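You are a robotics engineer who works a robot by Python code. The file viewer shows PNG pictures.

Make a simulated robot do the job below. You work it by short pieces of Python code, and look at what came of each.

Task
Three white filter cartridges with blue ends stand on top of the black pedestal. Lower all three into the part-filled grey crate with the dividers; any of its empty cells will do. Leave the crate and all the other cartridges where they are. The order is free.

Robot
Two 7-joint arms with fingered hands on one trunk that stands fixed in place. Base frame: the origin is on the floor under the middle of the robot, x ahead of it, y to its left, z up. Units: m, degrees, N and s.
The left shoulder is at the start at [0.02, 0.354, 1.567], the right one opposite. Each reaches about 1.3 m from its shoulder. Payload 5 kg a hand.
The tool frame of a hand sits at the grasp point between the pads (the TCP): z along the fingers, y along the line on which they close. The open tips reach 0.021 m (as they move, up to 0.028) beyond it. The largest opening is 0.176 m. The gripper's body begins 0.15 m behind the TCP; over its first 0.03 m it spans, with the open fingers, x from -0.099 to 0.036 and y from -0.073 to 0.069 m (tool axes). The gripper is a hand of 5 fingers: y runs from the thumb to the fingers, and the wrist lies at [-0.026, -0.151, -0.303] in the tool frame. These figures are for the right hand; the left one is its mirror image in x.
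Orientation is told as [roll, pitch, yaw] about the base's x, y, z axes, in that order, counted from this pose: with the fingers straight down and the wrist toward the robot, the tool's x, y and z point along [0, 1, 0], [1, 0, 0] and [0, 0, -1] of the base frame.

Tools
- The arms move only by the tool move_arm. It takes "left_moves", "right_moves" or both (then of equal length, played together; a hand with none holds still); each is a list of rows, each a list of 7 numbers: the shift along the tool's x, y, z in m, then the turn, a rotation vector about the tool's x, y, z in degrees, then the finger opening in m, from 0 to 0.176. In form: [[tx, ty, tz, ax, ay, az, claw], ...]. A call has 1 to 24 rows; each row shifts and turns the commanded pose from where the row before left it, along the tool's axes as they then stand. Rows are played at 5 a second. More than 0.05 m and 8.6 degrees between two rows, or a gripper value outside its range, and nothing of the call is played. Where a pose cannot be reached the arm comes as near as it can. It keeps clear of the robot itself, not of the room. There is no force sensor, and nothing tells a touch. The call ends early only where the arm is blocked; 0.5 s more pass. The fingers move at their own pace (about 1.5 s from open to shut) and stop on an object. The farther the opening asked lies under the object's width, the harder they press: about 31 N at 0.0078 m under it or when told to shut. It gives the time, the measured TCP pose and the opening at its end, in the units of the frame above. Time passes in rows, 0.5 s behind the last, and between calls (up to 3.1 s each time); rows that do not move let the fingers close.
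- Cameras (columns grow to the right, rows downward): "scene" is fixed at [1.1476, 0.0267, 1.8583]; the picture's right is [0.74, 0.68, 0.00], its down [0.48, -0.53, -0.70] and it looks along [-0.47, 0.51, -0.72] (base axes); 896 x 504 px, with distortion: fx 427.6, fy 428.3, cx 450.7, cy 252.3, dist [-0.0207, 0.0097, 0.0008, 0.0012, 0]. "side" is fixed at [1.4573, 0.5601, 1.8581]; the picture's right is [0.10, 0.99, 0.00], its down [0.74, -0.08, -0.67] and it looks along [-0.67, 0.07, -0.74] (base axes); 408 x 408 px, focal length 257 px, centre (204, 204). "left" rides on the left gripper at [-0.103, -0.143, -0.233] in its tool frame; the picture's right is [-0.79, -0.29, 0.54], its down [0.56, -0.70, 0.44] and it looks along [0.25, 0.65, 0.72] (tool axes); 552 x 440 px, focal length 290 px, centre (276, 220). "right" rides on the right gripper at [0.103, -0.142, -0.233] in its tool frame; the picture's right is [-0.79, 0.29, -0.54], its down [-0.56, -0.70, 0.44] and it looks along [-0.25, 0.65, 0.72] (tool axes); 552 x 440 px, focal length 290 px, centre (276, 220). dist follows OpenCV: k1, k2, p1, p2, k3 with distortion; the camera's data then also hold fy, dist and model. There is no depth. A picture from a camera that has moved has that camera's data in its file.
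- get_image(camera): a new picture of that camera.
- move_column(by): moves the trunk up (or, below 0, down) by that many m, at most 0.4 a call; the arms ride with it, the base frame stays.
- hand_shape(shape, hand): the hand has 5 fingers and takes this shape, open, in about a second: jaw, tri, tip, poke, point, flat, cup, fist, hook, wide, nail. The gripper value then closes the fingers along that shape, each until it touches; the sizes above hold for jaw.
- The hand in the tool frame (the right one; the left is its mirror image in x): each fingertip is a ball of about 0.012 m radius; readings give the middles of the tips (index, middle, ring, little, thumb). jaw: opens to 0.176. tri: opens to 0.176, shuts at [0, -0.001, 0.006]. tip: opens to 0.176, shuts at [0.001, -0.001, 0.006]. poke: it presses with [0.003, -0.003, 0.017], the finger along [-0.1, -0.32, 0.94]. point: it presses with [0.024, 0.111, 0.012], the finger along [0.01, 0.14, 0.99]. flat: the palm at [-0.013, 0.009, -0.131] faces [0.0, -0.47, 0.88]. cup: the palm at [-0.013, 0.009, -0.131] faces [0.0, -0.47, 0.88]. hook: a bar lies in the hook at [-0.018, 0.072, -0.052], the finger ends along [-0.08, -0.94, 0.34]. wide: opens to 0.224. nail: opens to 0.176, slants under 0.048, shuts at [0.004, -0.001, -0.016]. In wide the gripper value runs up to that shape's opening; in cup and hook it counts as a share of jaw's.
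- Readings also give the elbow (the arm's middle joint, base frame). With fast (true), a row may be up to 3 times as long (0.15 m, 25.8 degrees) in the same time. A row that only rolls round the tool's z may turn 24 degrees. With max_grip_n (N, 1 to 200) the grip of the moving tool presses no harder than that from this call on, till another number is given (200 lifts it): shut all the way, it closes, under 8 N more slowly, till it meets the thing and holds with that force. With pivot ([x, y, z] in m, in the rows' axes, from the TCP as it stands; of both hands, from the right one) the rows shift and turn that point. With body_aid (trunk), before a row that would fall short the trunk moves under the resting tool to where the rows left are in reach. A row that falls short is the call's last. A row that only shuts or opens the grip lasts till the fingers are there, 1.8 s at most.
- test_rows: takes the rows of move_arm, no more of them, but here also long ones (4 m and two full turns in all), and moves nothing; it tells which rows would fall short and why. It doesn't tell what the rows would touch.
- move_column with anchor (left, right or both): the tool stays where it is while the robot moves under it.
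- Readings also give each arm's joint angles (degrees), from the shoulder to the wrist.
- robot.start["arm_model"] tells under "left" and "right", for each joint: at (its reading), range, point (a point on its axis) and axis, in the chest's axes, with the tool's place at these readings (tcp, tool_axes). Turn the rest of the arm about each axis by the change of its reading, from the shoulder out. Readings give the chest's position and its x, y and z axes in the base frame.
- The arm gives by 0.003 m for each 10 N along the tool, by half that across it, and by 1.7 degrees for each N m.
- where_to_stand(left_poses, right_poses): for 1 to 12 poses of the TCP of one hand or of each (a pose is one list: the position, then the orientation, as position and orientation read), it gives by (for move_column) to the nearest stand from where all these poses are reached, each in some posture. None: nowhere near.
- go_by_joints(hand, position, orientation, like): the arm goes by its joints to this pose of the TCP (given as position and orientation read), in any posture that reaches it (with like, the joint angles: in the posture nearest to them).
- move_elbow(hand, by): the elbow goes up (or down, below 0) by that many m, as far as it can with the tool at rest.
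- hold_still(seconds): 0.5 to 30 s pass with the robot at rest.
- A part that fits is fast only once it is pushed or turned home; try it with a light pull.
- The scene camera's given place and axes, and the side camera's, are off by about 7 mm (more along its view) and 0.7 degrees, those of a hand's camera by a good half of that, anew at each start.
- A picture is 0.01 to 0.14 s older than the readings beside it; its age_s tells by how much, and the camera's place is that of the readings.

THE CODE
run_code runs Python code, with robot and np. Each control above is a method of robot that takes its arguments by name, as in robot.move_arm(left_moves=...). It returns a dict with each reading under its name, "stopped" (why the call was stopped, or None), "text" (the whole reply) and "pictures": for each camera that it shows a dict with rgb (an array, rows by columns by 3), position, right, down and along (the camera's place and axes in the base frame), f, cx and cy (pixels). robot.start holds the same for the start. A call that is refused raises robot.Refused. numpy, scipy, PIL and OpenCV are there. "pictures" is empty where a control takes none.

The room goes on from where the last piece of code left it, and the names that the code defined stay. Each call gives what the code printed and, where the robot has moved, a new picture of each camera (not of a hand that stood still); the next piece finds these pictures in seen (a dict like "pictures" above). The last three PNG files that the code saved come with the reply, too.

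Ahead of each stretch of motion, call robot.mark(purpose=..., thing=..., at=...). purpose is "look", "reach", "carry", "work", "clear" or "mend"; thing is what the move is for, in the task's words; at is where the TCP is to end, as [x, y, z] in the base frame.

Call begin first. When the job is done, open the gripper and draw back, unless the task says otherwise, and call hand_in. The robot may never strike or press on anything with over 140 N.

Request:
begin()

```text
The code runs in /workdir/runs/start0.
time_s: 0.0
left_position: [0.2547, 1.0542, 1.1955]
left_orientation: [0.1, 0.1, -0.1]
left_gripper_width: 0.1755
left_shape: jaw
left_fingertips: [[-0.0111, 0.0999, 0.0059], [0.019, 0.0999, 0.0066], [0.0475, 0.1008, -0.001], [0.0754, 0.0977, -0.0315], [-0.0005, -0.1015, 0.0038]]
left_joint angles: [76.8, 41.2, 95.8, 90.2, 130.8, 116.5, 56.6]
left_elbow: [0.364, 0.7098, 1.4832]
right_position: [0.6611, 0.0498, 1.2353]
right_orientation: [0.0, 0.0, 0.0]
right_gripper_width: 0.1754
right_shape: jaw
right_fingertips: [[0.0112, 0.1002, 0.0052], [-0.0185, 0.1002, 0.0073], [-0.0478, 0.1012, 0.0007], [-0.0748, 0.0972, -0.0315], [-0.0005, -0.1014, 0.0035]]
right_joint angles: [75.9, 12.9, -78.9, 111.6, 41.0, -103.4, 87.4]
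right_elbow: [0.5001, -0.4346, 1.4539]
trunk travel left (down, up): [-0.725, 0.076]
chest position: [0.0228, 0.0002, 1.5663]
chest axes: [[0.9999, 0.0, -0.0154], [0.0, 1.0, -0.0001], [0.0154, 0.0001, 0.9999]]
at 0 s; pictures: scene, right, left, side
```

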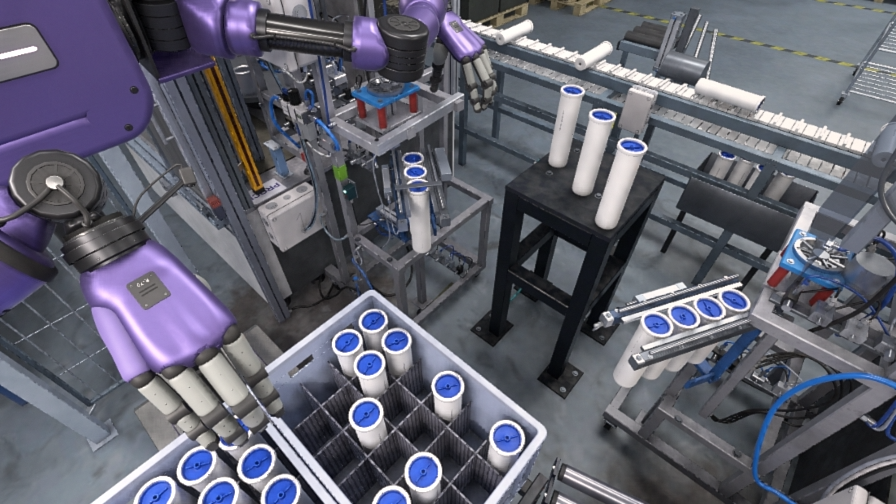

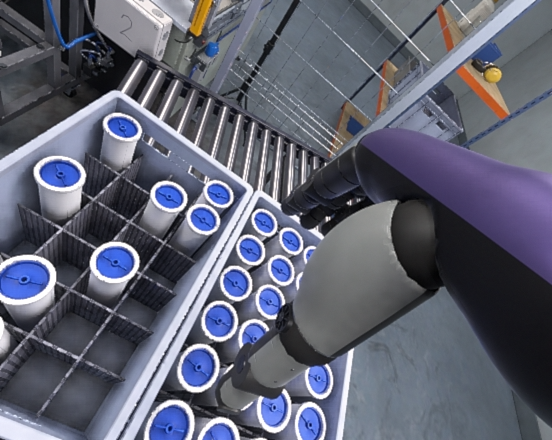

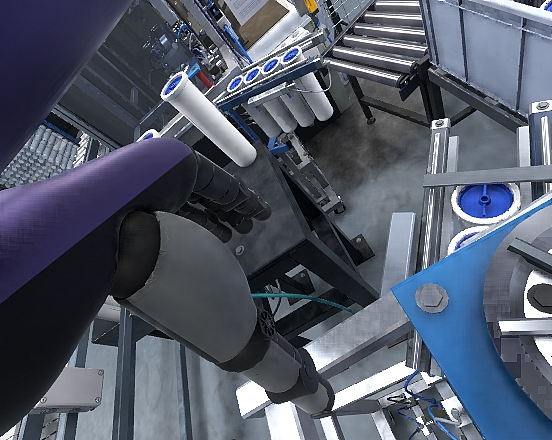

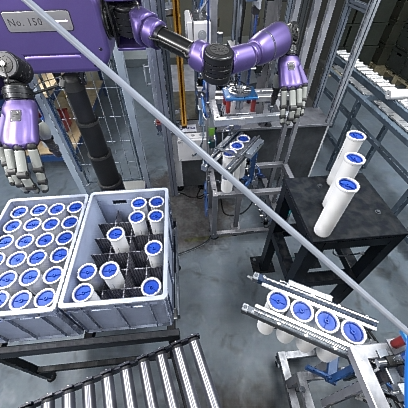

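```python
import numpy as np, cv2
from PIL import Image
S=robot.start
print(S.keys())
for k,v in S['pictures'].items():
    print(k,{a:(b if a!='rgb' else b.shape) for a,b in v.items()})
print(S['arm_model'])
def crop(rgb,x0,y0,x1,y1,s,name):
    im=Image.fromarray(rgb[y0:y1,x0:x1]).resize(((x1-x0)*s,(y1-y0)*s),Image.BICUBIC); im.save(name)
P=S['pictures']
crop(P['scene']['rgb'],480,60,700,300,5,'a.png')
crop(P['scene']['rgb'],240,270,570,504,4,'b.png')
crop(P['side']['rgb'],0,170,200,370,5,'c.png')
```

```text
dict_keys(['stopped', 'text', 'time_s', 'left_position', 'left_orientation', 'left_gripper_width', 'left_shape', 'left_fingertips', 'left_joint angles', 'left_elbow', 'right_position', 'right_orientation', 'right_gripper_width', 'right_shape', 'right_fingertips', 'right_joint angles', 'right_elbow', 'trunk travel left (down, up)', 'chest position', 'chest axes', 'pictures', 'arm_model'])
scene {'position': array([1.1476, 0.0267, 1.8583]), 'right': array([0.7365, 0.6764, 0.    ]), 'down': array([ 0.485 , -0.5281, -0.6971]), 'along': array([-0.4715,  0.5134, -0.717 ]), 'f': 427.6, 'cx': 450.7, 'cy': 252.3, 'fy': 428.3, 'dist': array([-0.0207,  0.0097,  0.0008,  0.0012,  0.    ]), 'model': 'radial', 'age_s': 0.057, 'rgb': (504, 896, 3)}
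right {'position': array([0.5197, 0.1526, 1.4677]), 'right': array([ 0.2867, -0.7908,  0.5407]), 'down': array([-0.7036, -0.5568, -0.4413]), 'along': array([ 0.6501, -0.254 , -0.7161]), 'f': 290.1, 'cx': 276.0, 'cy': 220.0, 'age_s': 0.029, 'rgb': (440, 552, 3)}
left {'position': array([0.1135, 0.9482, 1.4303]), 'right': array([-0.2875, -0.7911, -0.5399]), 'down': array([-0.7032,  0.557 , -0.4418]), 'along': array([ 0.6503,  0.2527, -0.7164]), 'f': 290.1, 'cx': 276.0, 'cy': 220.0, 'age_s': 0.031, 'rgb': (440, 552, 3)}
side {'position': array([1.4573, 0.5601, 1.8581]), 'right': array([0.1019, 0.9948, 0.    ]), 'down': array([ 0.7354, -0.0753, -0.6735]), 'along': array([-0.67  ,  0.0686, -0.7392]), 'f': 257.4, 'cx': 204.0, 'cy': 204.0, 'age_s': 0.078, 'rgb': (408, 408, 3)}
{'left': {'at': [76.83, 41.23, 95.77, 90.16, 130.77, 116.54, 56.62], 'range': [[-66.0, 170.0], [-23.0, 147.0], [-147.0, 147.0], [2.0, 144.0], [-164.0, 164.0], [-115.0, 115.0], [-172.0, 172.0]], 'point': [[-0.0025, 0.2682, 0.0004], [-0.0025, 0.3539, 0.0004], [0.1075, 0.4526, -0.0237], [0.3399, 0.7104, -0.0783], [0.2689, 0.8448, -0.0779], [0.0608, 1.0787, -0.0646], [0.0952, 1.0788, -0.1076]], 'axis': [[0.0, -1.0, -0.0001], [0.2139, -0.0001, 0.9769], [-0.7347, -0.6591, 0.1608], [0.148, 0.0755, 0.9861], [0.6641, -0.7464, -0.0425], [-0.6517, -0.5501, -0.5223], [-0.6245, -0.0016, 0.781]], 'slides': [False, False, False, False, False, False, False], 'tcp': [0.2202, 1.053, -0.3628], 'tool_axes': [[-0.0009, 1.0, 0.0013], [0.9996, 0.0009, 0.0288], [0.0288, 0.0014, -0.9996]]}, 'right': {'at': [75.94, 12.91, -78.89, 111.58, 41.05, -103.42, 87.36], 'range': [[-66.0, 170.0], [-23.0, 147.0], [-147.0, 147.0], [2.0, 144.0], [-164.0, 164.0], [-115.0, 115.0], [-172.0, 172.0]], 'point': [[-0.0025, -0.2686, 0.0003], [-0.0025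, -0.3543, 0.0003], [0.1396, -0.3878, -0.0331], [0.4806, -0.4307, -0.1061], [0.5004, -0.2821, -0.0809], [0.4661, 0.0223, -0.0151], [0.5004, 0.0223, -0.058]], 'axis': [[0.0, -1.0, -0.0001], [-0.229, 0.0001, -0.9734], [0.9488, -0.2234, -0.2232], [0.1828, -0.1879, 0.965], [-0.1096, 0.9716, 0.2099], [0.7795, -0.047, 0.6247], [0.6254, 0.0003, -0.7803]], 'slides': [False, False, False, False, False, False, False], 'tcp': [0.6258, 0.0487, -0.3131], 'tool_axes': [[0.0006, 1.0, 0.0008], [0.9996, -0.0006, 0.0298], [0.0298, 0.0008, -0.9996]]}}
at 0 s; pictures: a.png, b.png, c.png
```

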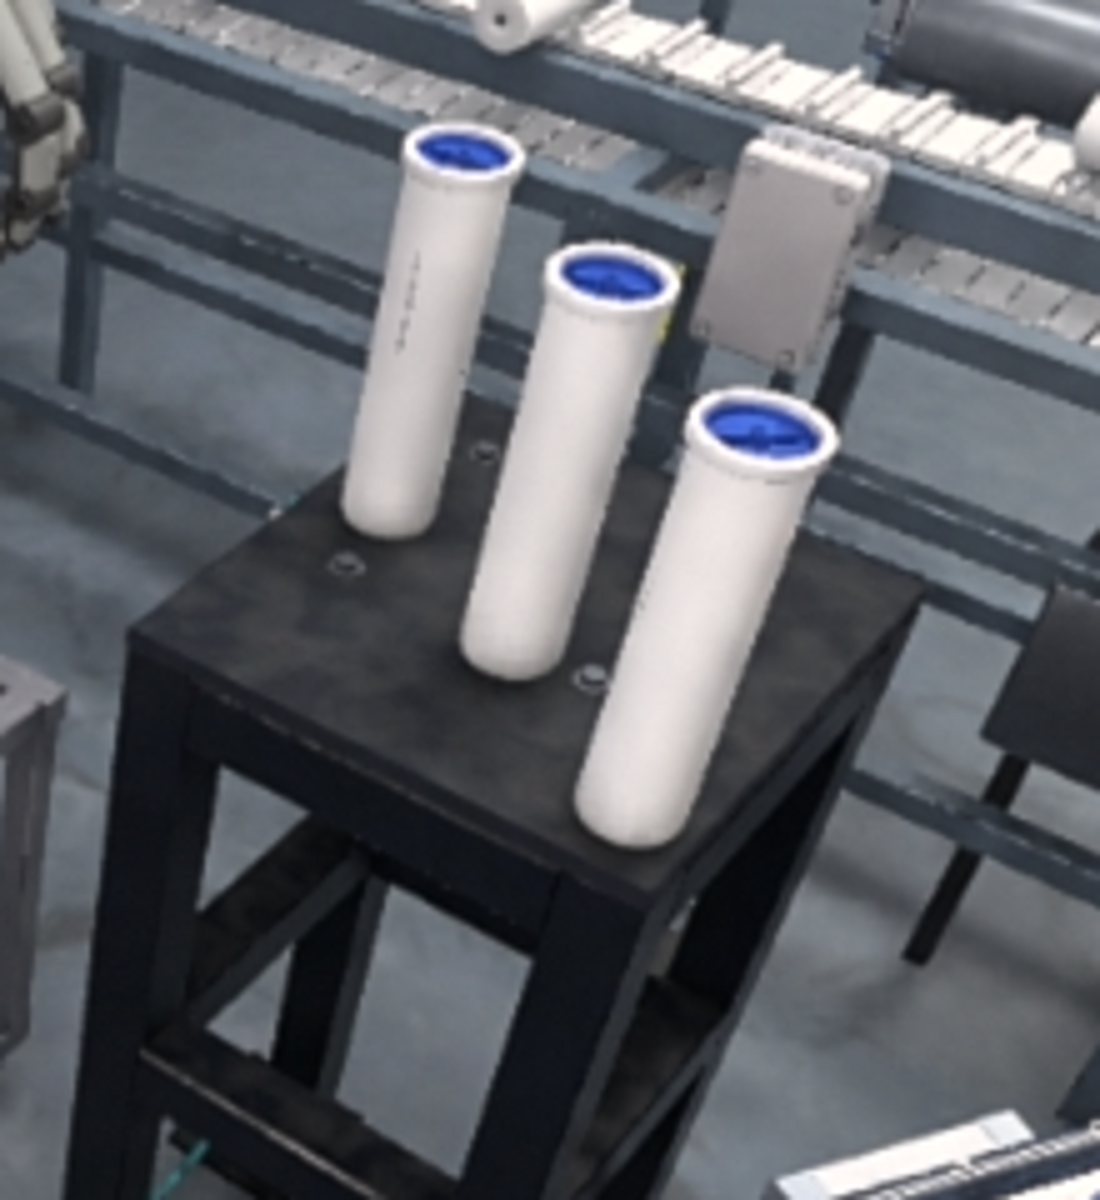

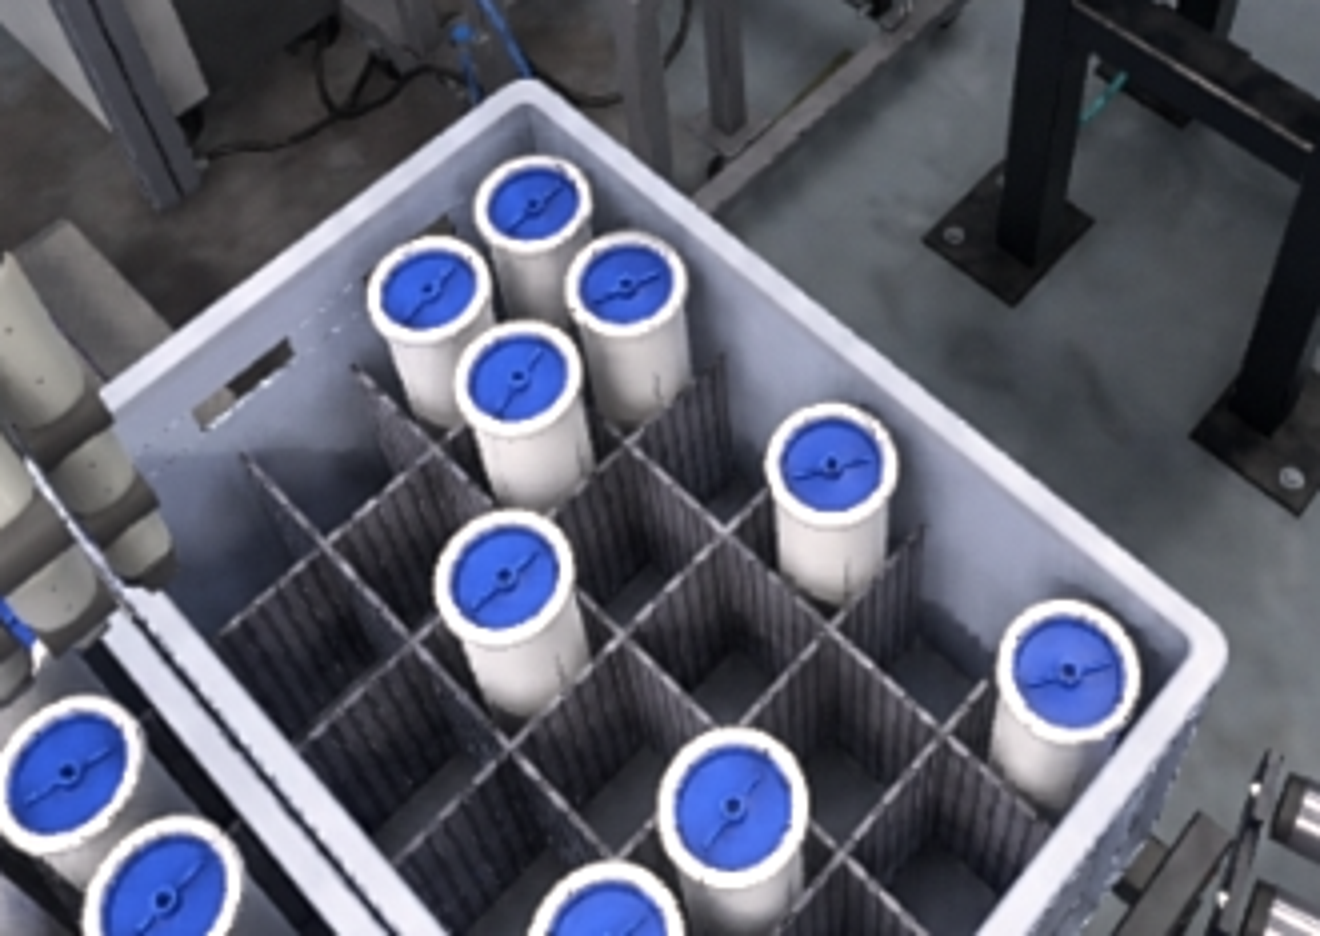

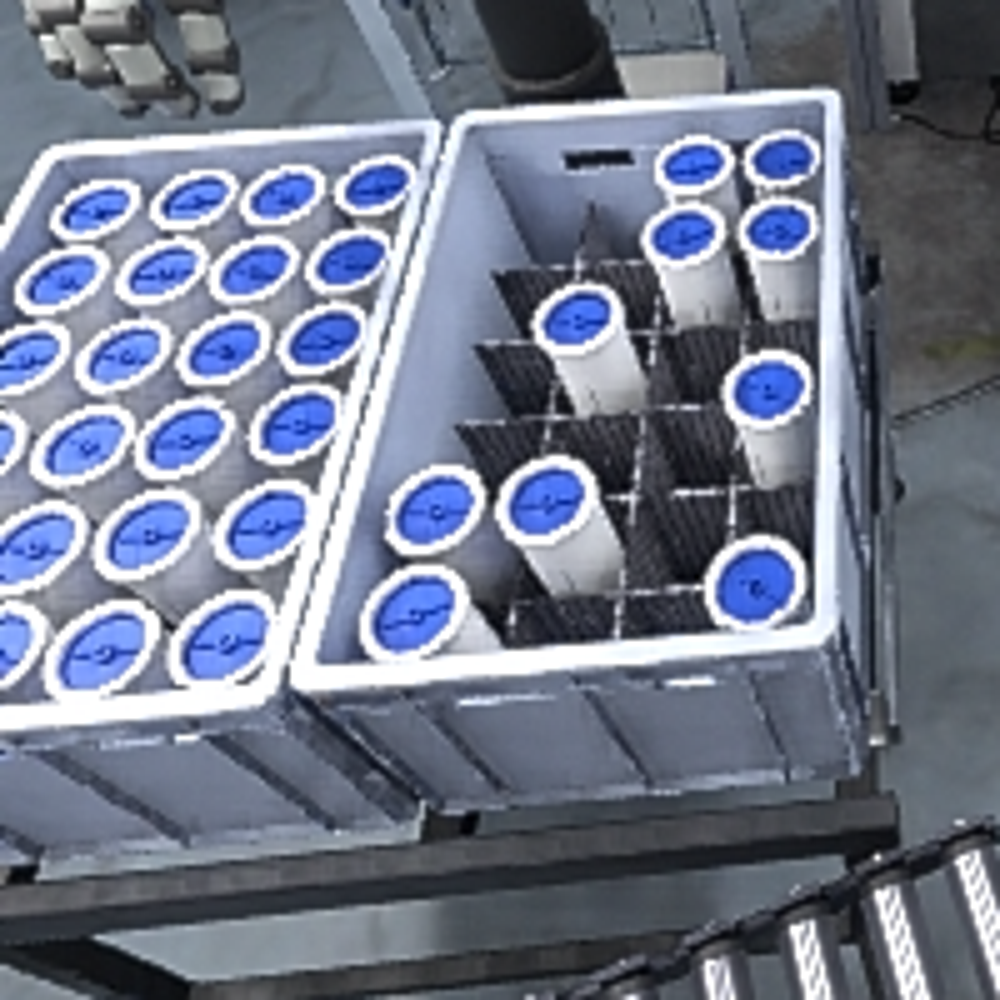

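```python
crop(P['side']['rgb'],260,110,408,270,7,'a.png')
crop(P['right']['rgb'],0,70,330,440,3,'b.png')
crop(P['left']['rgb'],120,40,400,320,4,'c.png')
```

```text
at 0 s; pictures: a.png, b.png, c.png
```

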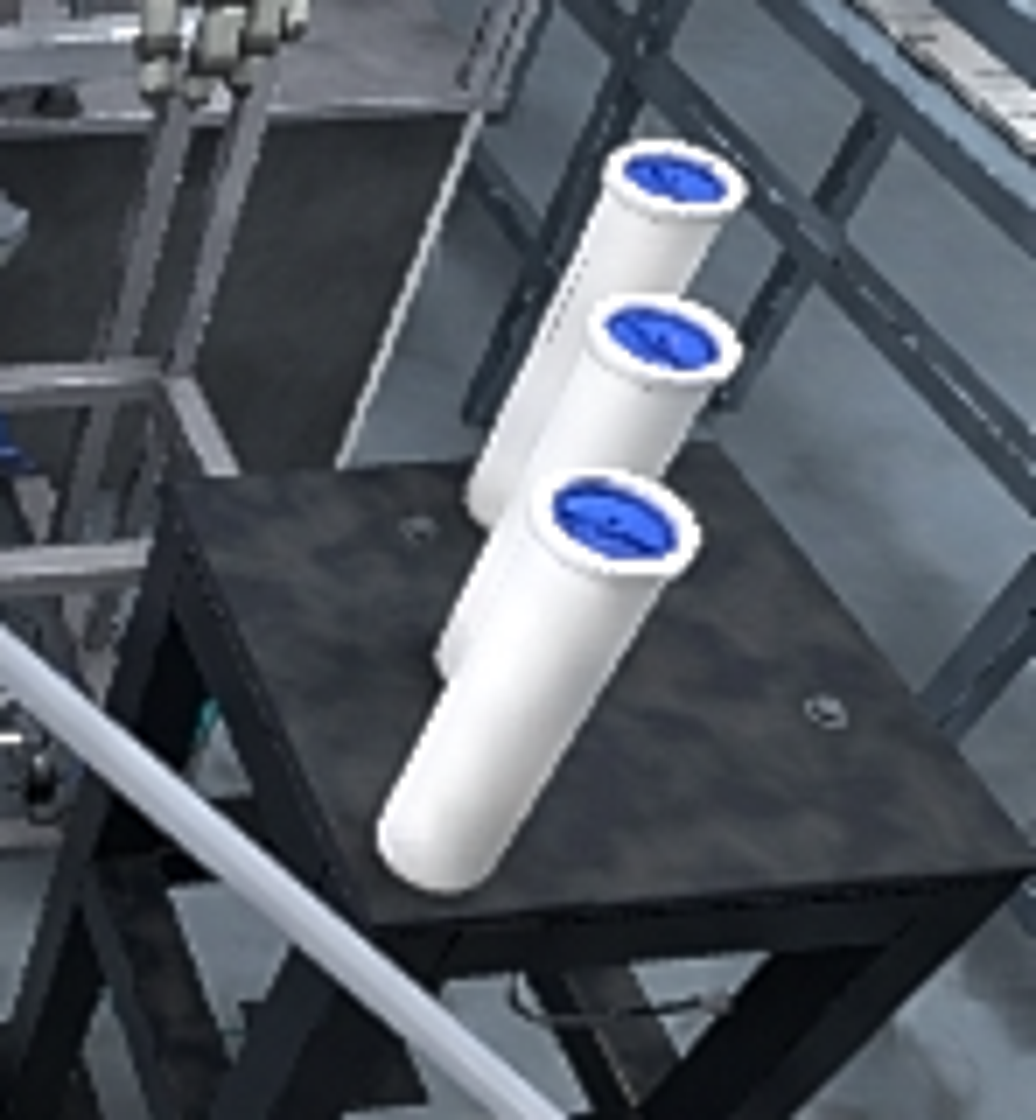

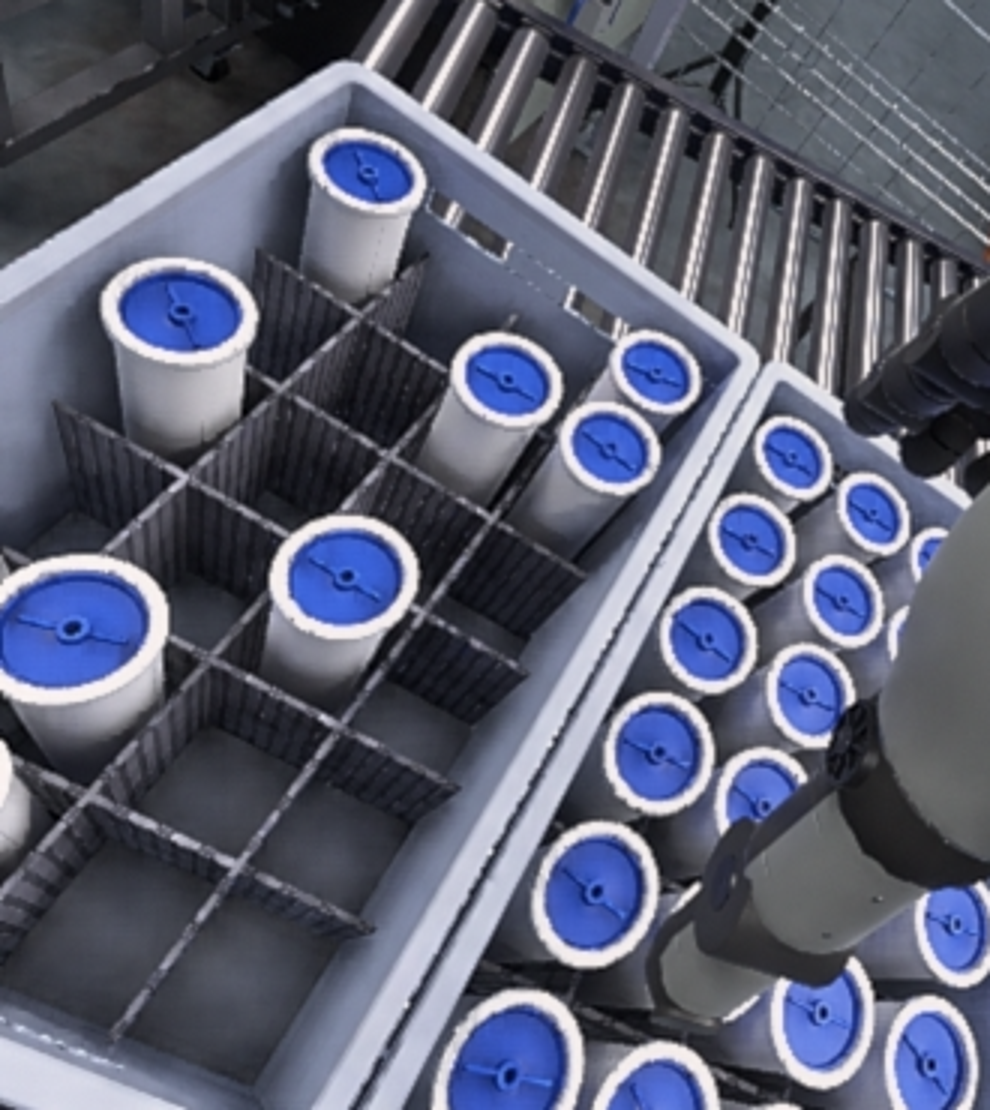

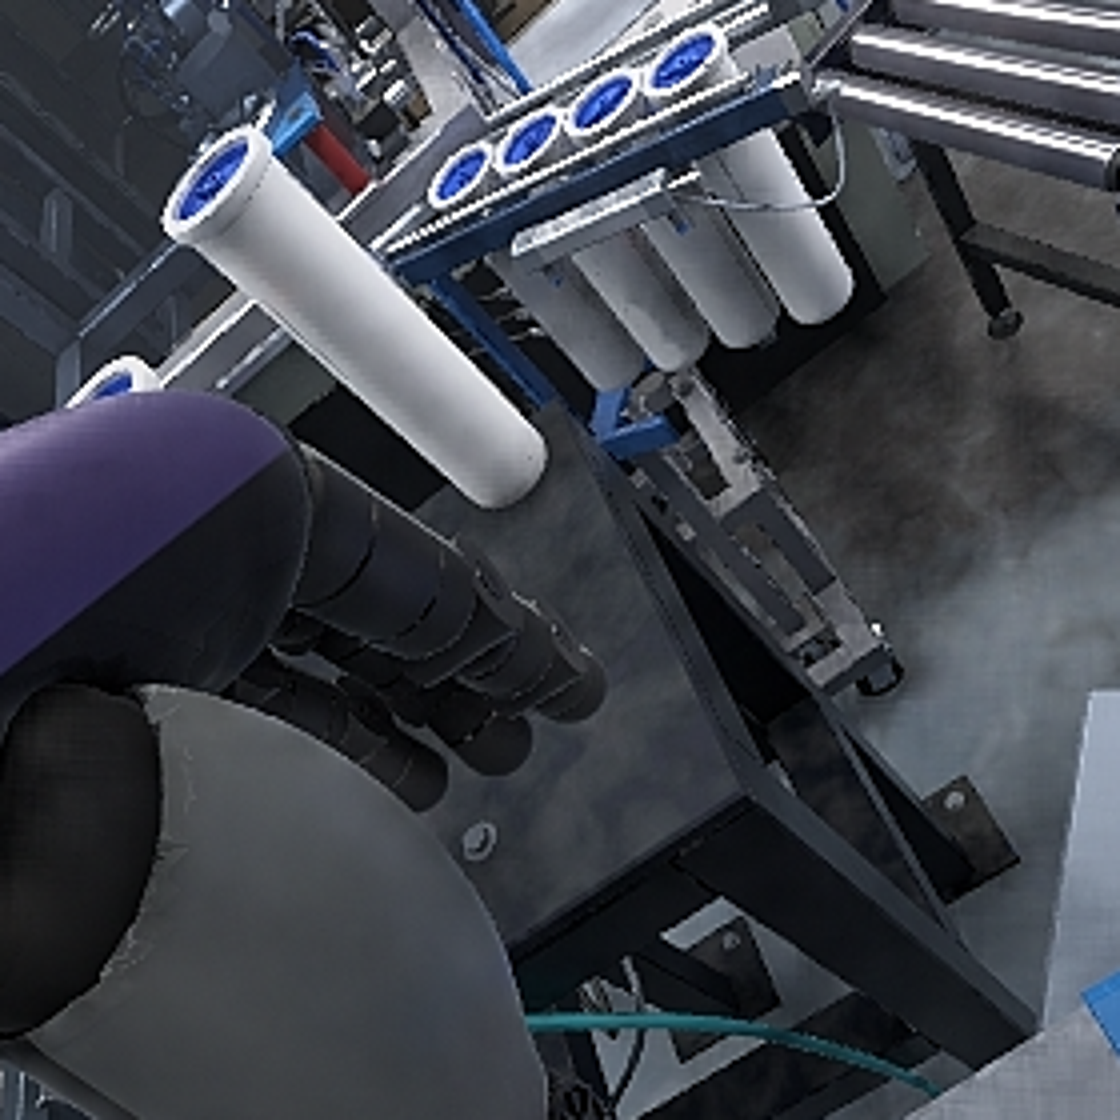

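```python
from scipy.optimize import least_squares
from scipy.spatial.transform import Rotation as Rot
from scipy import ndimage as ndi
def camR(c): return np.array([c['right'],c['down'],c['along']],float)
def proj(c,X):
    X=np.atleast_2d(X); p=(X-c['position'])@camR(c).T
    x=p[:,0]/p[:,2]; y=p[:,1]/p[:,2]
    if 'dist' in c:
        k1,k2,p1,p2,k3=c['dist']; r2=x*x+y*y; f=1+k1*r2+k2*r2**2+k3*r2**3
        x,y=x*f+2*p1*x*y+p2*(r2+2*x*x), y*f+p1*(r2+2*y*y)+2*p2*x*y
    return np.stack([c['cx']+c['f']*x,c['cy']+c.get('fy',c['f'])*y],1)
def ray(c,uv):
    x=(uv[0]-c['cx'])/c['f']; y=(uv[1]-c['cy'])/c.get('fy',c['f'])
    if 'dist' in c:
        x,y=cv2.undistortPoints(np.array([[[x,y]]],float),np.eye(3),np.array(c['dist']))[0,0]
    d=np.array([x,y,1])@camR(c); return d/np.linalg.norm(d)
def tri(obs):
    A=np.zeros((3,3));b=np.zeros(3)
    for c,uv in obs:
        d=ray(c,uv);M=np.eye(3)-np.outer(d,d);A+=M;b+=M@c['position']
    X=np.linalg.solve(A,b)
    return X,[np.round(proj(c,X)[0]-uv,1) for c,uv in obs]
def onz(c,uv,z):
    d=ray(c,uv); return c['position']+d*(z-c['position'][2])/d[2]
def blues(rgb,minA=25):
    r=rgb.astype(int); m=(r[...,2]-r[...,0]>55)&(r[...,2]-r[...,1]>40)
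    m=ndi.binary_fill_holes(ndi.binary_closing(m,iterations=1)); L,n=ndi.label(m); out=[]
    for i in range(1,n+1):
        ys,xs=np.nonzero(L==i)
        if len(xs)>=minA: out.append((xs.mean()+.5,ys.mean()+.5,len(xs)))
    return out
for k in P:
    print(k,[(round(a,1),round(b,1),c) for a,b,c in blues(P[k]['rgb'])])
```

```text
scene [(np.float64(382.3), np.float64(96.5), 522), (np.float64(572.6), np.float64(90.5), 96), (np.float64(310.7), np.float64(97.2), 63), (np.float64(277.5), np.float64(118.9), 145), (np.float64(602.5), np.float64(115.7), 132), (np.float64(328.8), np.float64(133.2), 164), (np.float64(632.5), np.float64(146.3), 183), (np.float64(727.4), np.float64(155.1), 34), (np.float64(412.7), np.float64(158.6), 94), (np.float64(415.4), np.float64(172.1), 136), (np.float64(418.5), np.float64(189.6), 58), (np.float64(792.8), np.float64(257.6), 504), (np.float64(888.6), np.float64(246.3), 62), (np.float64(818.8), np.float64(279.3), 284), (np.float64(890.1), np.float64(295.6), 71), (np.float64(734.5), np.float64(300.4), 302), (np.float64(5.7), np.float64(296.8), 38), (np.float64(709.3), np.float64(308.1), 318), (np.float64(683.6), np.float64(316.2), 336), (np.float64(373.4), np.float64(321.1), 324), (np.float64(657.2), np.float64(324.4), 355), (np.float64(396.6), np.float64(341.2), 367), (np.float64(347.3), np.float64(342.5), 367), (np.float64(727.6), np.float64(361.2), 169), (np.float64(369.6), np.float64(364.6), 428), (np.float64(804.5), np.float64(413.6), 1419), (np.float64(448.0), np.float64(386.3), 473), (np.float64(366.2), np.float64(414.5), 543), (np.float64(885.7), np.float64(416.2), 99), (np.float64(243.6), np.float64(425.7), 56), (np.float64(889.9), np.float64(431.2), 56), (np.float64(507.2), np.float64(438.1), 611), (np.float64(223.9), np.float64(442.1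), 28), (np.float64(257.0), np.float64(463.4), 695), (np.float64(197.1), np.float64(465.4), 691), (np.float64(423.4), np.float64(472.1), 733), (np.float64(281.7), np.float64(492.3), 618), (np.float64(157.0), np.float64(493.2), 560), (np.float64(220.3), np.float64(493.7), 530), (np.float64(392.4), np.float64(497.7), 284)]
right [(np.float64(64.3), np.float64(30.5), 290), (np.float64(212.5), np.float64(49.4), 141), (np.float64(489.1), np.float64(53.0), 267), (np.float64(122.7), np.float64(127.5), 474), (np.float64(60.1), np.float64(174.0), 843), (np.float64(218.7), np.float64(194.3), 359), (np.float64(168.9), np.float64(196.9), 514), (np.float64(203.5), np.float64(219.6), 462), (np.float64(264.3), np.float64(222.7), 307), (np.float64(291.0), np.float64(241.2), 278), (np.float64(250.5), np.float64(250.1), 389), (np.float64(114.9), np.float64(262.7), 961), (np.float64(309.4), np.float64(254.1), 48), (np.float64(281.0), np.float64(270.3), 359), (np.float64(24.0), np.float64(279.8), 1526), (np.float64(235.8), np.float64(283.4), 527), (np.float64(270.0), np.float64(301.8), 470), (np.float64(219.4), np.float64(321.2), 689), (np.float64(253.1), np.float64(333.8), 342), (np.float64(198.0), np.float64(367.9), 952), (np.float64(319.0), np.float64(379.2), 488), (np.float64(274.1), np.float64(410.8), 653), (np.float64(170.2), np.float64(424.3), 1059), (np.float64(310.0), np.float64(424.1), 628), (np.float64(219.5), np.float64(432.6), 358)]
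left [(np.float64(548.5), np.float64(7.5), 41), (np.float64(181.5), np.float64(29.4), 36), (np.float64(238.4), np.float64(44.0), 160), (np.float64(290.8), np.float64(55.4), 116), (np.float64(270.8), np.float64(65.5), 99), (np.float64(193.2), np.float64(71.4), 94), (np.float64(252.3), np.float64(75.0), 88), (np.float64(173.2), np.float64(85.1), 135), (np.float64(235.3), np.float64(83.7), 78), (np.float64(149.2), np.float64(136.9), 34), (np.float64(274.8), np.float64(144.7), 87), (np.float64(485.6), np.float64(201.2), 1515), (np.float64(465.1), np.float64(332.4), 12393), (np.float64(410.4), np.float64(378.8), 62), (np.float64(430.9), np.float64(412.8), 36), (np.float64(446.4), np.float64(430.6), 83)]
side [(np.float64(150.5), np.float64(25.6), 38), (np.float64(279.8), np.float64(34.5), 152), (np.float64(261.2), np.float64(38.8), 25), (np.float64(268.4), np.float64(45.4), 77), (np.float64(197.6), np.float64(48.0), 49), (np.float64(245.3), np.float64(55.6), 90), (np.float64(288.9), np.float64(74.8), 72), (np.float64(241.2), np.float64(97.1), 145), (np.float64(203.7), np.float64(105.9), 50), (np.float64(24.8), np.float64(122.4), 469), (np.float64(356.5), np.float64(135.5), 78), (np.float64(243.4), np.float64(138.6), 38), (np.float64(237.0), np.float64(145.7), 48), (np.float64(354.9), np.float64(158.4), 112), (np.float64(48.2), np.float64(158.1), 38), (np.float64(347.8), np.float64(184.6), 152), (np.float64(156.8), np.float64(201.9), 80), (np.float64(138.8), np.float64(203.0), 80), (np.float64(75.3), np.float64(207.2), 83), (np.float64(39.2), np.float64(209.7), 85), (np.float64(56.6), np.float64(209.2), 87), (np.float64(19.4), np.float64(211.9), 85), (np.float64(156.0), np.float64(215.9), 97), (np.float64(136.6), np.float64(217.0), 99), (np.float64(70.1), np.float64(222.1), 101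), (np.float64(32.7), np.float64(224.3), 97), (np.float64(50.8), np.float64(224.0), 101), (np.float64(12.3), np.float64(226.0), 98), (np.float64(115.4), np.float64(233.9), 108), (np.float64(64.8), np.float64(237.8), 112), (np.float64(45.0), np.float64(239.8), 116), (np.float64(5.9), np.float64(241.3), 87), (np.float64(24.9), np.float64(241.2), 111), (np.float64(153.7), np.float64(248.0), 135), (np.float64(59.7), np.float64(254.8), 137), (np.float64(36.8), np.float64(257.6), 139), (np.float64(16.7), np.float64(259.1), 137), (np.float64(109.3), np.float64(270.2), 160), (np.float64(86.8), np.float64(272.0), 163), (np.float64(53.2), np.float64(275.0), 165), (np.float64(29.5), np.float64(276.9), 167), (np.float64(7.3), np.float64(279.3), 143), (np.float64(151.0), np.float64(287.2), 188), (np.float64(82.6), np.float64(292.8), 195), (np.float64(45.1), np.float64(298.3), 197), (np.float64(20.3), np.float64(300.3), 197), (np.float64(3.3), np.float64(298.1), 50), (np.float64(278.4), np.float64(301.3), 240), (np.float64(302.1), np.float64(310.9), 256), (np.float64(327.1), np.float64(321.2), 278), (np.float64(353.5), np.float64(331.9), 304), (np.float64(405.1), np.float64(367.6), 243), (np.float64(331.8), np.float64(374.4), 185)]
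at 0 s; pictures: none, as the robot has not moved
```

```python
def cb(X,Y): return (240+X/4,270+Y/4)   # scene crate crop
def cs(X,Y): return (X/5,170+Y/5)       # side crate crop
def cr(X,Y): return (X/3,70+Y/3)        # right crop
def ca(X,Y): return (480+X/5,60+Y/5)    # scene pedestal
def cd(X,Y): return (260+X/7,110+Y/7)   # side pedestal
def cl(X,Y): return (120+X/4,40+Y/4)    # left
obs={
 'A':{'scene':(572.6,90.5),'side':(356.5,135.5)},
 'B':{'scene':(602.5,115.7),'side':(354.9,158.4)},
 'C':{'scene':(632.5,146.3),'side':(347.8,184.6),'left':(173.2,85.1)},
 'r1':{'scene':(657.2,324.4),'side':(278.4,301.3),'left':(290.8,55.4)},
 'r2':{'scene':(683.6,316.2),'side':(302.1,310.9),'left':(270.8,65.5)},
 'r3':{'scene':(709.3,308.1),'side':(327.1,321.2),'left':(252.3,75.0)},
 'r4':{'scene':(734.5,300.4),'side':(353.5,331.9),'left':(235.3,83.7)},
 'c03':{'scene':(373.4,321.1),'side':(156.8,201.9)},
 'c02':{'scene':(347.3,342.5),'side':(138.8,203.0)},
 'c13':{'scene':(396.6,341.2),'side':(156.0,215.9)},
 'c12':{'scene':(369.6,364.6),'side':(136.6,217.0),'right':(24.0,279.8)},
 'c21':{'scene':(366.2,414.5),'side':(115.4,233.9),'right':(114.9,262.7)},
 'c33':{'scene':(448.0,386.3),'side':(153.7,248.0),'right':(60.1,174.0)},
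 'c41':{'scene':(423.4,472.1),'side':(109.3,270.2),'right':(168.9,196.9)},
 'c40':{'side':(86.8,272.0),'right':(203.5,219.6)},
 'c50':{'side':(82.6,292.8),'right':(218.7,194.3)},
 'c53':{'scene':(507.2,438.1),'side':(151.0,287.2),'right':(122.7,127.5)},
 'f0':{'side':(45.1,298.3),'right':(264.3,222.7)},
 'f1':{'side':(53.2,275.0),'right':(250.5,250.1)},
 'f2':{'side':(59.7,254.8),'right':(235.8,283.4)},
 'f3':{'side':(64.8,237.8),'right':(219.4,321.2)},
 'f4':{'side':(70.1,222.1),'right':(198.0,367.9),'scene':(257.0,463.4)},
 'p1':{'scene':ca(128,632),'side':cd(165,482),'left':cl(750,795)},
 'p2':{'scene':ca(645,895),'side':cd(378,928),'left':cl(556,402)},
 'p3':{'scene':ca(925,580),'side':cd(1045,868)},
 'bolt':{'scene':ca(346,565),'side':cd(417,528),'left':cl(479,841)},
}
for k,o in obs.items():
    X,e=tri([(P[c],np.array(uv)) for c,uv in o.items()]); print(k,X.round(4),e)
```

```text
A [0.4848 1.3787 1.1831] [array([0. , 0.3]), array([ 0.1, -0.2])]
B [0.6519 1.2833 1.1854] [array([0. , 0.4]), array([ 0.1, -0.3])]
C [0.8282 1.1357 1.2171] [array([ 4.2, -0.1]), array([-3.8, -1. ]), array([-1.3,  2.3])]
r1 [1.1188 0.8521 0.9483] [array([3.6, 0.3]), array([-2.7, -1.6]), array([-0.7,  1.7])]
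r2 [1.1597 0.9231 0.949 ] [array([4. , 0.3]), array([-3.1, -1.8]), array([-0.8,  1.6])]
r3 [1.2008 0.9947 0.9495] [array([4.4, 0.5]), array([-3.4, -2.1]), array([-0.8,  1.4])]
r4 [1.242  1.0662 0.9501] [array([4.5, 0.6]), array([-3.7, -2.2]), array([-0.8,  1.2])]
c03 [0.5001 0.4028 0.8437] [array([-0.2, -0.9]), array([-0.2,  0.4])]
c02 [0.5021 0.3075 0.8462] [array([-0.3, -1.3]), array([-0.3,  0.6])]
c13 [0.6007 0.4013 0.8472] [array([-0.2, -0.9]), array([-0.2,  0.4])]
c12 [0.629  0.3013 0.8848] [array([ 3.9, -1. ]), array([-2.6,  0.5]), array([-6.4,  3. ])]
c21 [0.7214 0.2116 0.8855] [array([ 3.6, -1.5]), array([-2.8,  0.5]), array([-4.1,  2. ])]
c33 [0.816  0.3908 0.8865] [array([ 3.6, -0.6]), array([-2.7,  0.3]), array([-5.1,  1.2])]
c41 [0.9075 0.2114 0.8884] [array([ 3. , -1.5]), array([-3. ,  0.5]), array([-3.5,  0.9])]
c40 [0.9081 0.124  0.8912] [array([-2.6,  0.5]), array([-4.1, -0.9])]
c50 [0.9967 0.1259 0.8919] [array([-2.7,  0.6]), array([-3.8, -0.8])]
c53 [0.9978 0.3866 0.8889] [array([ 3.3, -0.2]), array([-2.8,  0.2]), array([-4. ,  0.5])]
f0 [ 1.0034 -0.0128  0.893 ] [array([-3.2,  0.3]), array([-3.9, -0.7])]
f1 [ 0.9071 -0.0095  0.8926] [array([-2.8,  0.2]), array([-4. , -0.7])]
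f2 [ 0.8119 -0.0098  0.8916] [array([-2.7,  0.1]), array([-4.5, -0.8])]
f3 [ 0.7224 -0.0111  0.8909] [array([-2.5,  0.1]), array([-4.9, -0.7])]
f4 [ 0.6286 -0.0173  0.8841] [array([-3.3,  0.6]), array([-3.8,  2.4]), array([ 4. , -2.9])]
p1 [0.4675 1.0784 0.9269] [array([ 4. , -0.1]), array([-2.6, -0.8]), array([-0.3,  2.6])]
p2 [0.8741 1.0833 0.9266] [array([5.3, 0.2]), array([-3.6, -1.8]), array([-0.5,  2.2])]
p3 [0.8395 1.6025 0.867 ] [array([0.4, 1.9]), array([ 0.6, -1.6])]
bolt [0.5443 1.2429 0.9354] [array([ 4.4, -0.1]), array([-3. , -0.9]), array([-0.5,  2.4])]
at 0 s; pictures: none, as the robot has not moved
```

```python
def adj(c,d):
    c2=dict(c); R=camR(c); U,_,Vt=np.linalg.svd(R); R=U@Vt
    R2=Rot.from_rotvec(np.radians(d[3:6])).as_matrix()@R
    c2['position']=c['position']+d[:3]@R; c2['right'],c2['down'],c2['along']=R2; return c2
def bundle(views,obs,groups,sig={}):
    # views: name->(cam, mountname)
    mounts=sorted({m for _,m in views.values()}); names=list(obs)
    X0=np.array([tri([(views[c][0],np.array(uv)) for c,uv in obs[k].items()])[0] for k in names])
    def unpack(x):
        D={m:x[6*i:6*i+6] for i,m in enumerate(mounts)}
        return D,x[6*len(mounts):].reshape(-1,3)
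    def res(x):
        D,X=unpack(x); C={v:adj(c,D[m]) for v,(c,m) in views.items()}; r=[]
        for i,k in enumerate(names):
            for c,uv in obs[k].items(): r+=list((proj(C[c],X[i])[0]-uv)/sig.get(k,0.4))
        for m in mounts:
            s=1 if m in('scene','side') else .55
            r+=list(D[m]/(s*np.array([.005,.005,.009,.5,.5,.5])))
        for g in groups:
            z=np.array([X[names.index(k),2] for k in g]); r+=list((z-z.mean())/.001)
        return np.array(r)
    o=least_squares(res,np.r_[np.zeros(6*len(mounts)),X0.ravel()],loss='soft_l1',x_scale='jac')
    D,X=unpack(o.x); cov=np.linalg.inv(o.jac.T@o.jac); sd=np.sqrt(np.diag(cov))[6*len(mounts):].reshape(-1,3)
    return D,dict(zip(names,X)),dict(zip(names,sd)),{v:adj(c,D[m]) for v,(c,m) in views.items()}
views={k:(P[k],k) for k in P}
groups=[['A','B','C'],[k for k in obs if k[0]=='c'],['p1','p2','p3','bolt'],[k for k in obs if k[0]=='f']]
sig={'p1':1,'p2':1,'p3':1.5,'bolt':.7}
D,X,sd,C=bundle(views,obs,groups,sig)
for m in D: print(m,D[m].round(4))
for k in X: print(k,X[k].round(4),sd[k].round(4),[np.round(proj(C[c],X[k])[0]-uv,1) for c,uv in obs[k].items()])
```

```text
left [-1.000e-04  1.000e-04 -5.000e-04  8.730e-02  8.400e-03  1.264e-01]
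right [-4.000e-04 -1.000e-04  1.500e-03  1.001e-01  4.072e-01  2.100e-02]
scene [-5.000e-04 -3.700e-03  1.100e-03  2.407e-01 -7.026e-01 -4.968e-01]
side [-0.0024  0.0019 -0.0026  0.0065  0.5504 -0.0088]
A [0.5381 1.3192 1.2161] [0.0052 0.0054 0.004 ] [array([-0.1,  0. ]), array([0.1, 0. ])]
B [0.6928 1.2329 1.216 ] [0.0048 0.0049 0.004 ] [array([0., 0.]), array([-0., -0.])]
C [0.8361 1.1335 1.2159] [0.0045 0.0038 0.0038] [array([-0.1, -0. ]), array([0. , 0.1]), array([-0.1, -0. ])]
r1 [1.1255 0.8489 0.9476] [0.0049 0.0039 0.0048] [array([0. , 0.1]), array([ 0.1, -0.1]), array([-0., -0.])]
r2 [1.1666 0.9201 0.9477] [0.0051 0.0041 0.0049] [array([0.1, 0. ]), array([-0.1, -0.1]), array([-0. ,  0.1])]
r3 [1.2078 0.992  0.9475] [0.0053 0.0044 0.0051] [array([ 0.1, -0. ]), array([-0.1, -0.1]), array([0. , 0.1])]
r4 [1.2495 1.0639 0.9477] [0.0056 0.0048 0.0053] [array([-0.1, -0.1]), array([-0. ,  0.2]), array([ 0., -0.])]
c03 [0.5401 0.394  0.889 ] [0.0038 0.0034 0.005 ] [array([ 0.1, -0. ]), array([-0.1, -0.1])]
c02 [0.54   0.3031 0.8892] [0.0038 0.0033 0.005 ] [array([-0., -0.]), array([0. , 0.1])]
c13 [0.6337 0.3927 0.889 ] [0.0037 0.0034 0.005 ] [array([ 0.1, -0. ]), array([-0.1, -0.1])]
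c12 [0.6329 0.2993 0.8893] [0.0034 0.0032 0.005 ] [array([-0.2,  0.2]), array([0. , 0.1]), array([-0.1, -0.1])]
c21 [0.7241 0.2103 0.8889] [0.0034 0.0033 0.005 ] [array([-0. , -0.1]), array([ 0.2, -0.1]), array([ 0.2, -0. ])]
c33 [0.8188 0.3885 0.8889] [0.0036 0.0034 0.0049] [array([-0.1,  0. ]), array([-0. , -0.1]), array([-0. , -0.1])]
c41 [0.9097 0.2095 0.8891] [0.0037 0.0035 0.005 ] [array([ 0. , -0.1]), array([0. , 0.1]), array([0.1, 0. ])]
c40 [0.909  0.1184 0.8893] [0.004  0.0037 0.005 ] [array([0. , 0.1]), array([-0. ,  0.1])]
c50 [0.9979 0.1206 0.8894] [0.0043 0.0039 0.005 ] [array([0. , 0.1]), array([-0. ,  0.1])]
c53 [1.     0.3845 0.8892] [0.004  0.0035 0.005 ] [array([0.1, 0.1]), array([-0. , -0.2]), array([-0.1,  0. ])]
f0 [ 1.0058 -0.0189  0.8897] [0.0044 0.0043 0.0053] [array([-0.2,  0.1]), array([-0.2,  0. ])]
f1 [ 0.9091 -0.0158  0.8897] [0.0041 0.0042 0.0053] [array([0. , 0.1]), array([-0.,  0.])]
f2 [ 0.8135 -0.0165  0.8896] [0.0038 0.0041 0.0053] [array([-0.,  0.]), array([-0.,  0.])]
f3 [ 0.7236 -0.0179  0.8895] [0.0036 0.004  0.0053] [array([ 0.1, -0. ]), array([ 0., -0.])]
f4 [ 0.6317 -0.0173  0.8892] [0.0036 0.0038 0.0053] [array([ 0., -0.]), array([ 0.1, -0. ]), array([-0. , -0.1])]
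p1 [0.4734 1.0757 0.9275] [0.0045 0.0042 0.0051] [array([-0.8, -0.5]), array([ 0.3, -0.5]), array([-0.4, -0.6])]
p2 [0.8803 1.0796 0.9276] [0.0056 0.0047 0.0051] [array([ 0.9, -0.4]), array([-0.6, -1.1]), array([ 0. , -0.3])]
p3 [0.8791 1.516  0.9279] [0.0076 0.0098 0.0052] [array([0.3, 0.7]), array([ 0.1, -1.1])]
bolt [0.5521 1.2436 0.9286] [0.0046 0.005  0.0052] [array([0.1, 0.7]), array([0.5, 0.6]), array([0.4, 0.5])]
at 0 s; pictures: none, as the robot has not moved
```

```python
g={'g12':[('scene',cb(622,637)),('right',cr(298,568))],
}
# grid crossings: scene picks
for nm,o in {'gA':[('scene',cb(725,530)),('right',cr(108,549))],
             'gB':[('scene',cb(833,628)),('right',cr(187,477))],
             'gC':[('scene',cb(945,733)),('right',cr(280,386))],
             'gD':[('scene',cb(508,747)),('right',cr(418,613))],
             'gE':[('scene',cb(412,640)),('right',cr(342,724))],
             'gF':[('scene',cb(325,545)),('right',cr(238,863))],
             'rim1':[('scene',cb(1212,650)),('side',cs(826,632)),('right',cr(350,70))],
             'rim2':[('scene',cb(526,90)),('side',cs(832,97))],
             'rim3':[('side',cs(302,675)),('right',cr(750,357))]}.items():
    print(nm,tri([(C[c],np.array(uv)) for c,uv in o]))
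def circ(c,r,n=60):
    t=np.linspace(0,2*np.pi,n); return np.array(c)+r*np.stack([np.cos(t),np.sin(t),0*t],1)
def overlay(cam,rgb,box,s,curves,name):
    x0,y0,x1,y1=box
    im=np.array(Image.fromarray(rgb[y0:y1,x0:x1]).resize(((x1-x0)*s,(y1-y0)*s),Image.BICUBIC))
    for pts,col in curves:
        pts=np.atleast_2d(pts)
        if ((pts-cam['position'])@cam['along']).min()<0.02: continue
        p=(proj(cam,pts)-[x0,y0])*s-.5
        if len(p)==1: cv2.circle(im,tuple(int(v) for v in p[0].round()),3,col,-1)
        else: cv2.polylines(im,[(p*16).round().astype(np.int32)],False,col,1,cv2.LINE_AA,4)
    Image.fromarray(im).save(name)
cur=[]
for k in 'ABC':
    cur+=[(circ(X[k],.04),(255,0,0)),(circ([*X[k][:2],.928],.035),(0,255,0))]
overlay(C['scene'],P['scene']['rgb'],(520,70,680,250),6,cur,'a.png')
overlay(C['left'],P['left']['rgb'],(140,50,290,190),7,cur,'b.png')
cur=[(circ(X[k],.04),(255,0,0)) for k in X if k[0]=='c']
overlay(C['right'],P['right']['rgb'],(0,70,280,440),3,cur,'c.png')
```

```text
gA (array([0.72870497, 0.37308867, 0.69092601]), [array([-0.3,  0.4]), array([-0.6, -0.4])])
gB (array([0.81977127, 0.38569153, 0.64397622]), [array([-0.5,  0.6]), array([-0.8, -0.6])])
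gC (array([0.92680454, 0.38160456, 0.65760255]), [array([ 0., -0.]), array([0., 0.])])
gD (array([0.76210963, 0.16372686, 0.79062941]), [array([ 0.5, -0.4]), array([0.5, 0.4])])
gE (array([0.67205426, 0.16301168, 0.79757625]), [array([-0.,  0.]), array([-0.1, -0. ])])
gF (array([0.58034816, 0.16465634, 0.79373159]), [array([ 0.1, -0. ]), array([0.1, 0.1])])
rim1 (array([1.05430241, 0.4410982 , 0.91198195]), [array([ 0.5, -1. ]), array([-0.6,  0.4]), array([-0.3,  0.4])])
rim2 (array([0.47610306, 0.44630713, 0.91087568]), [array([0. , 0.1]), array([ 0., -0.])])
rim3 (array([1.04997833, 0.06216461, 0.91755446]), [array([ 0., -0.]), array([0., 0.])])
at 0 s; pictures: a.png, b.png, c.png
```

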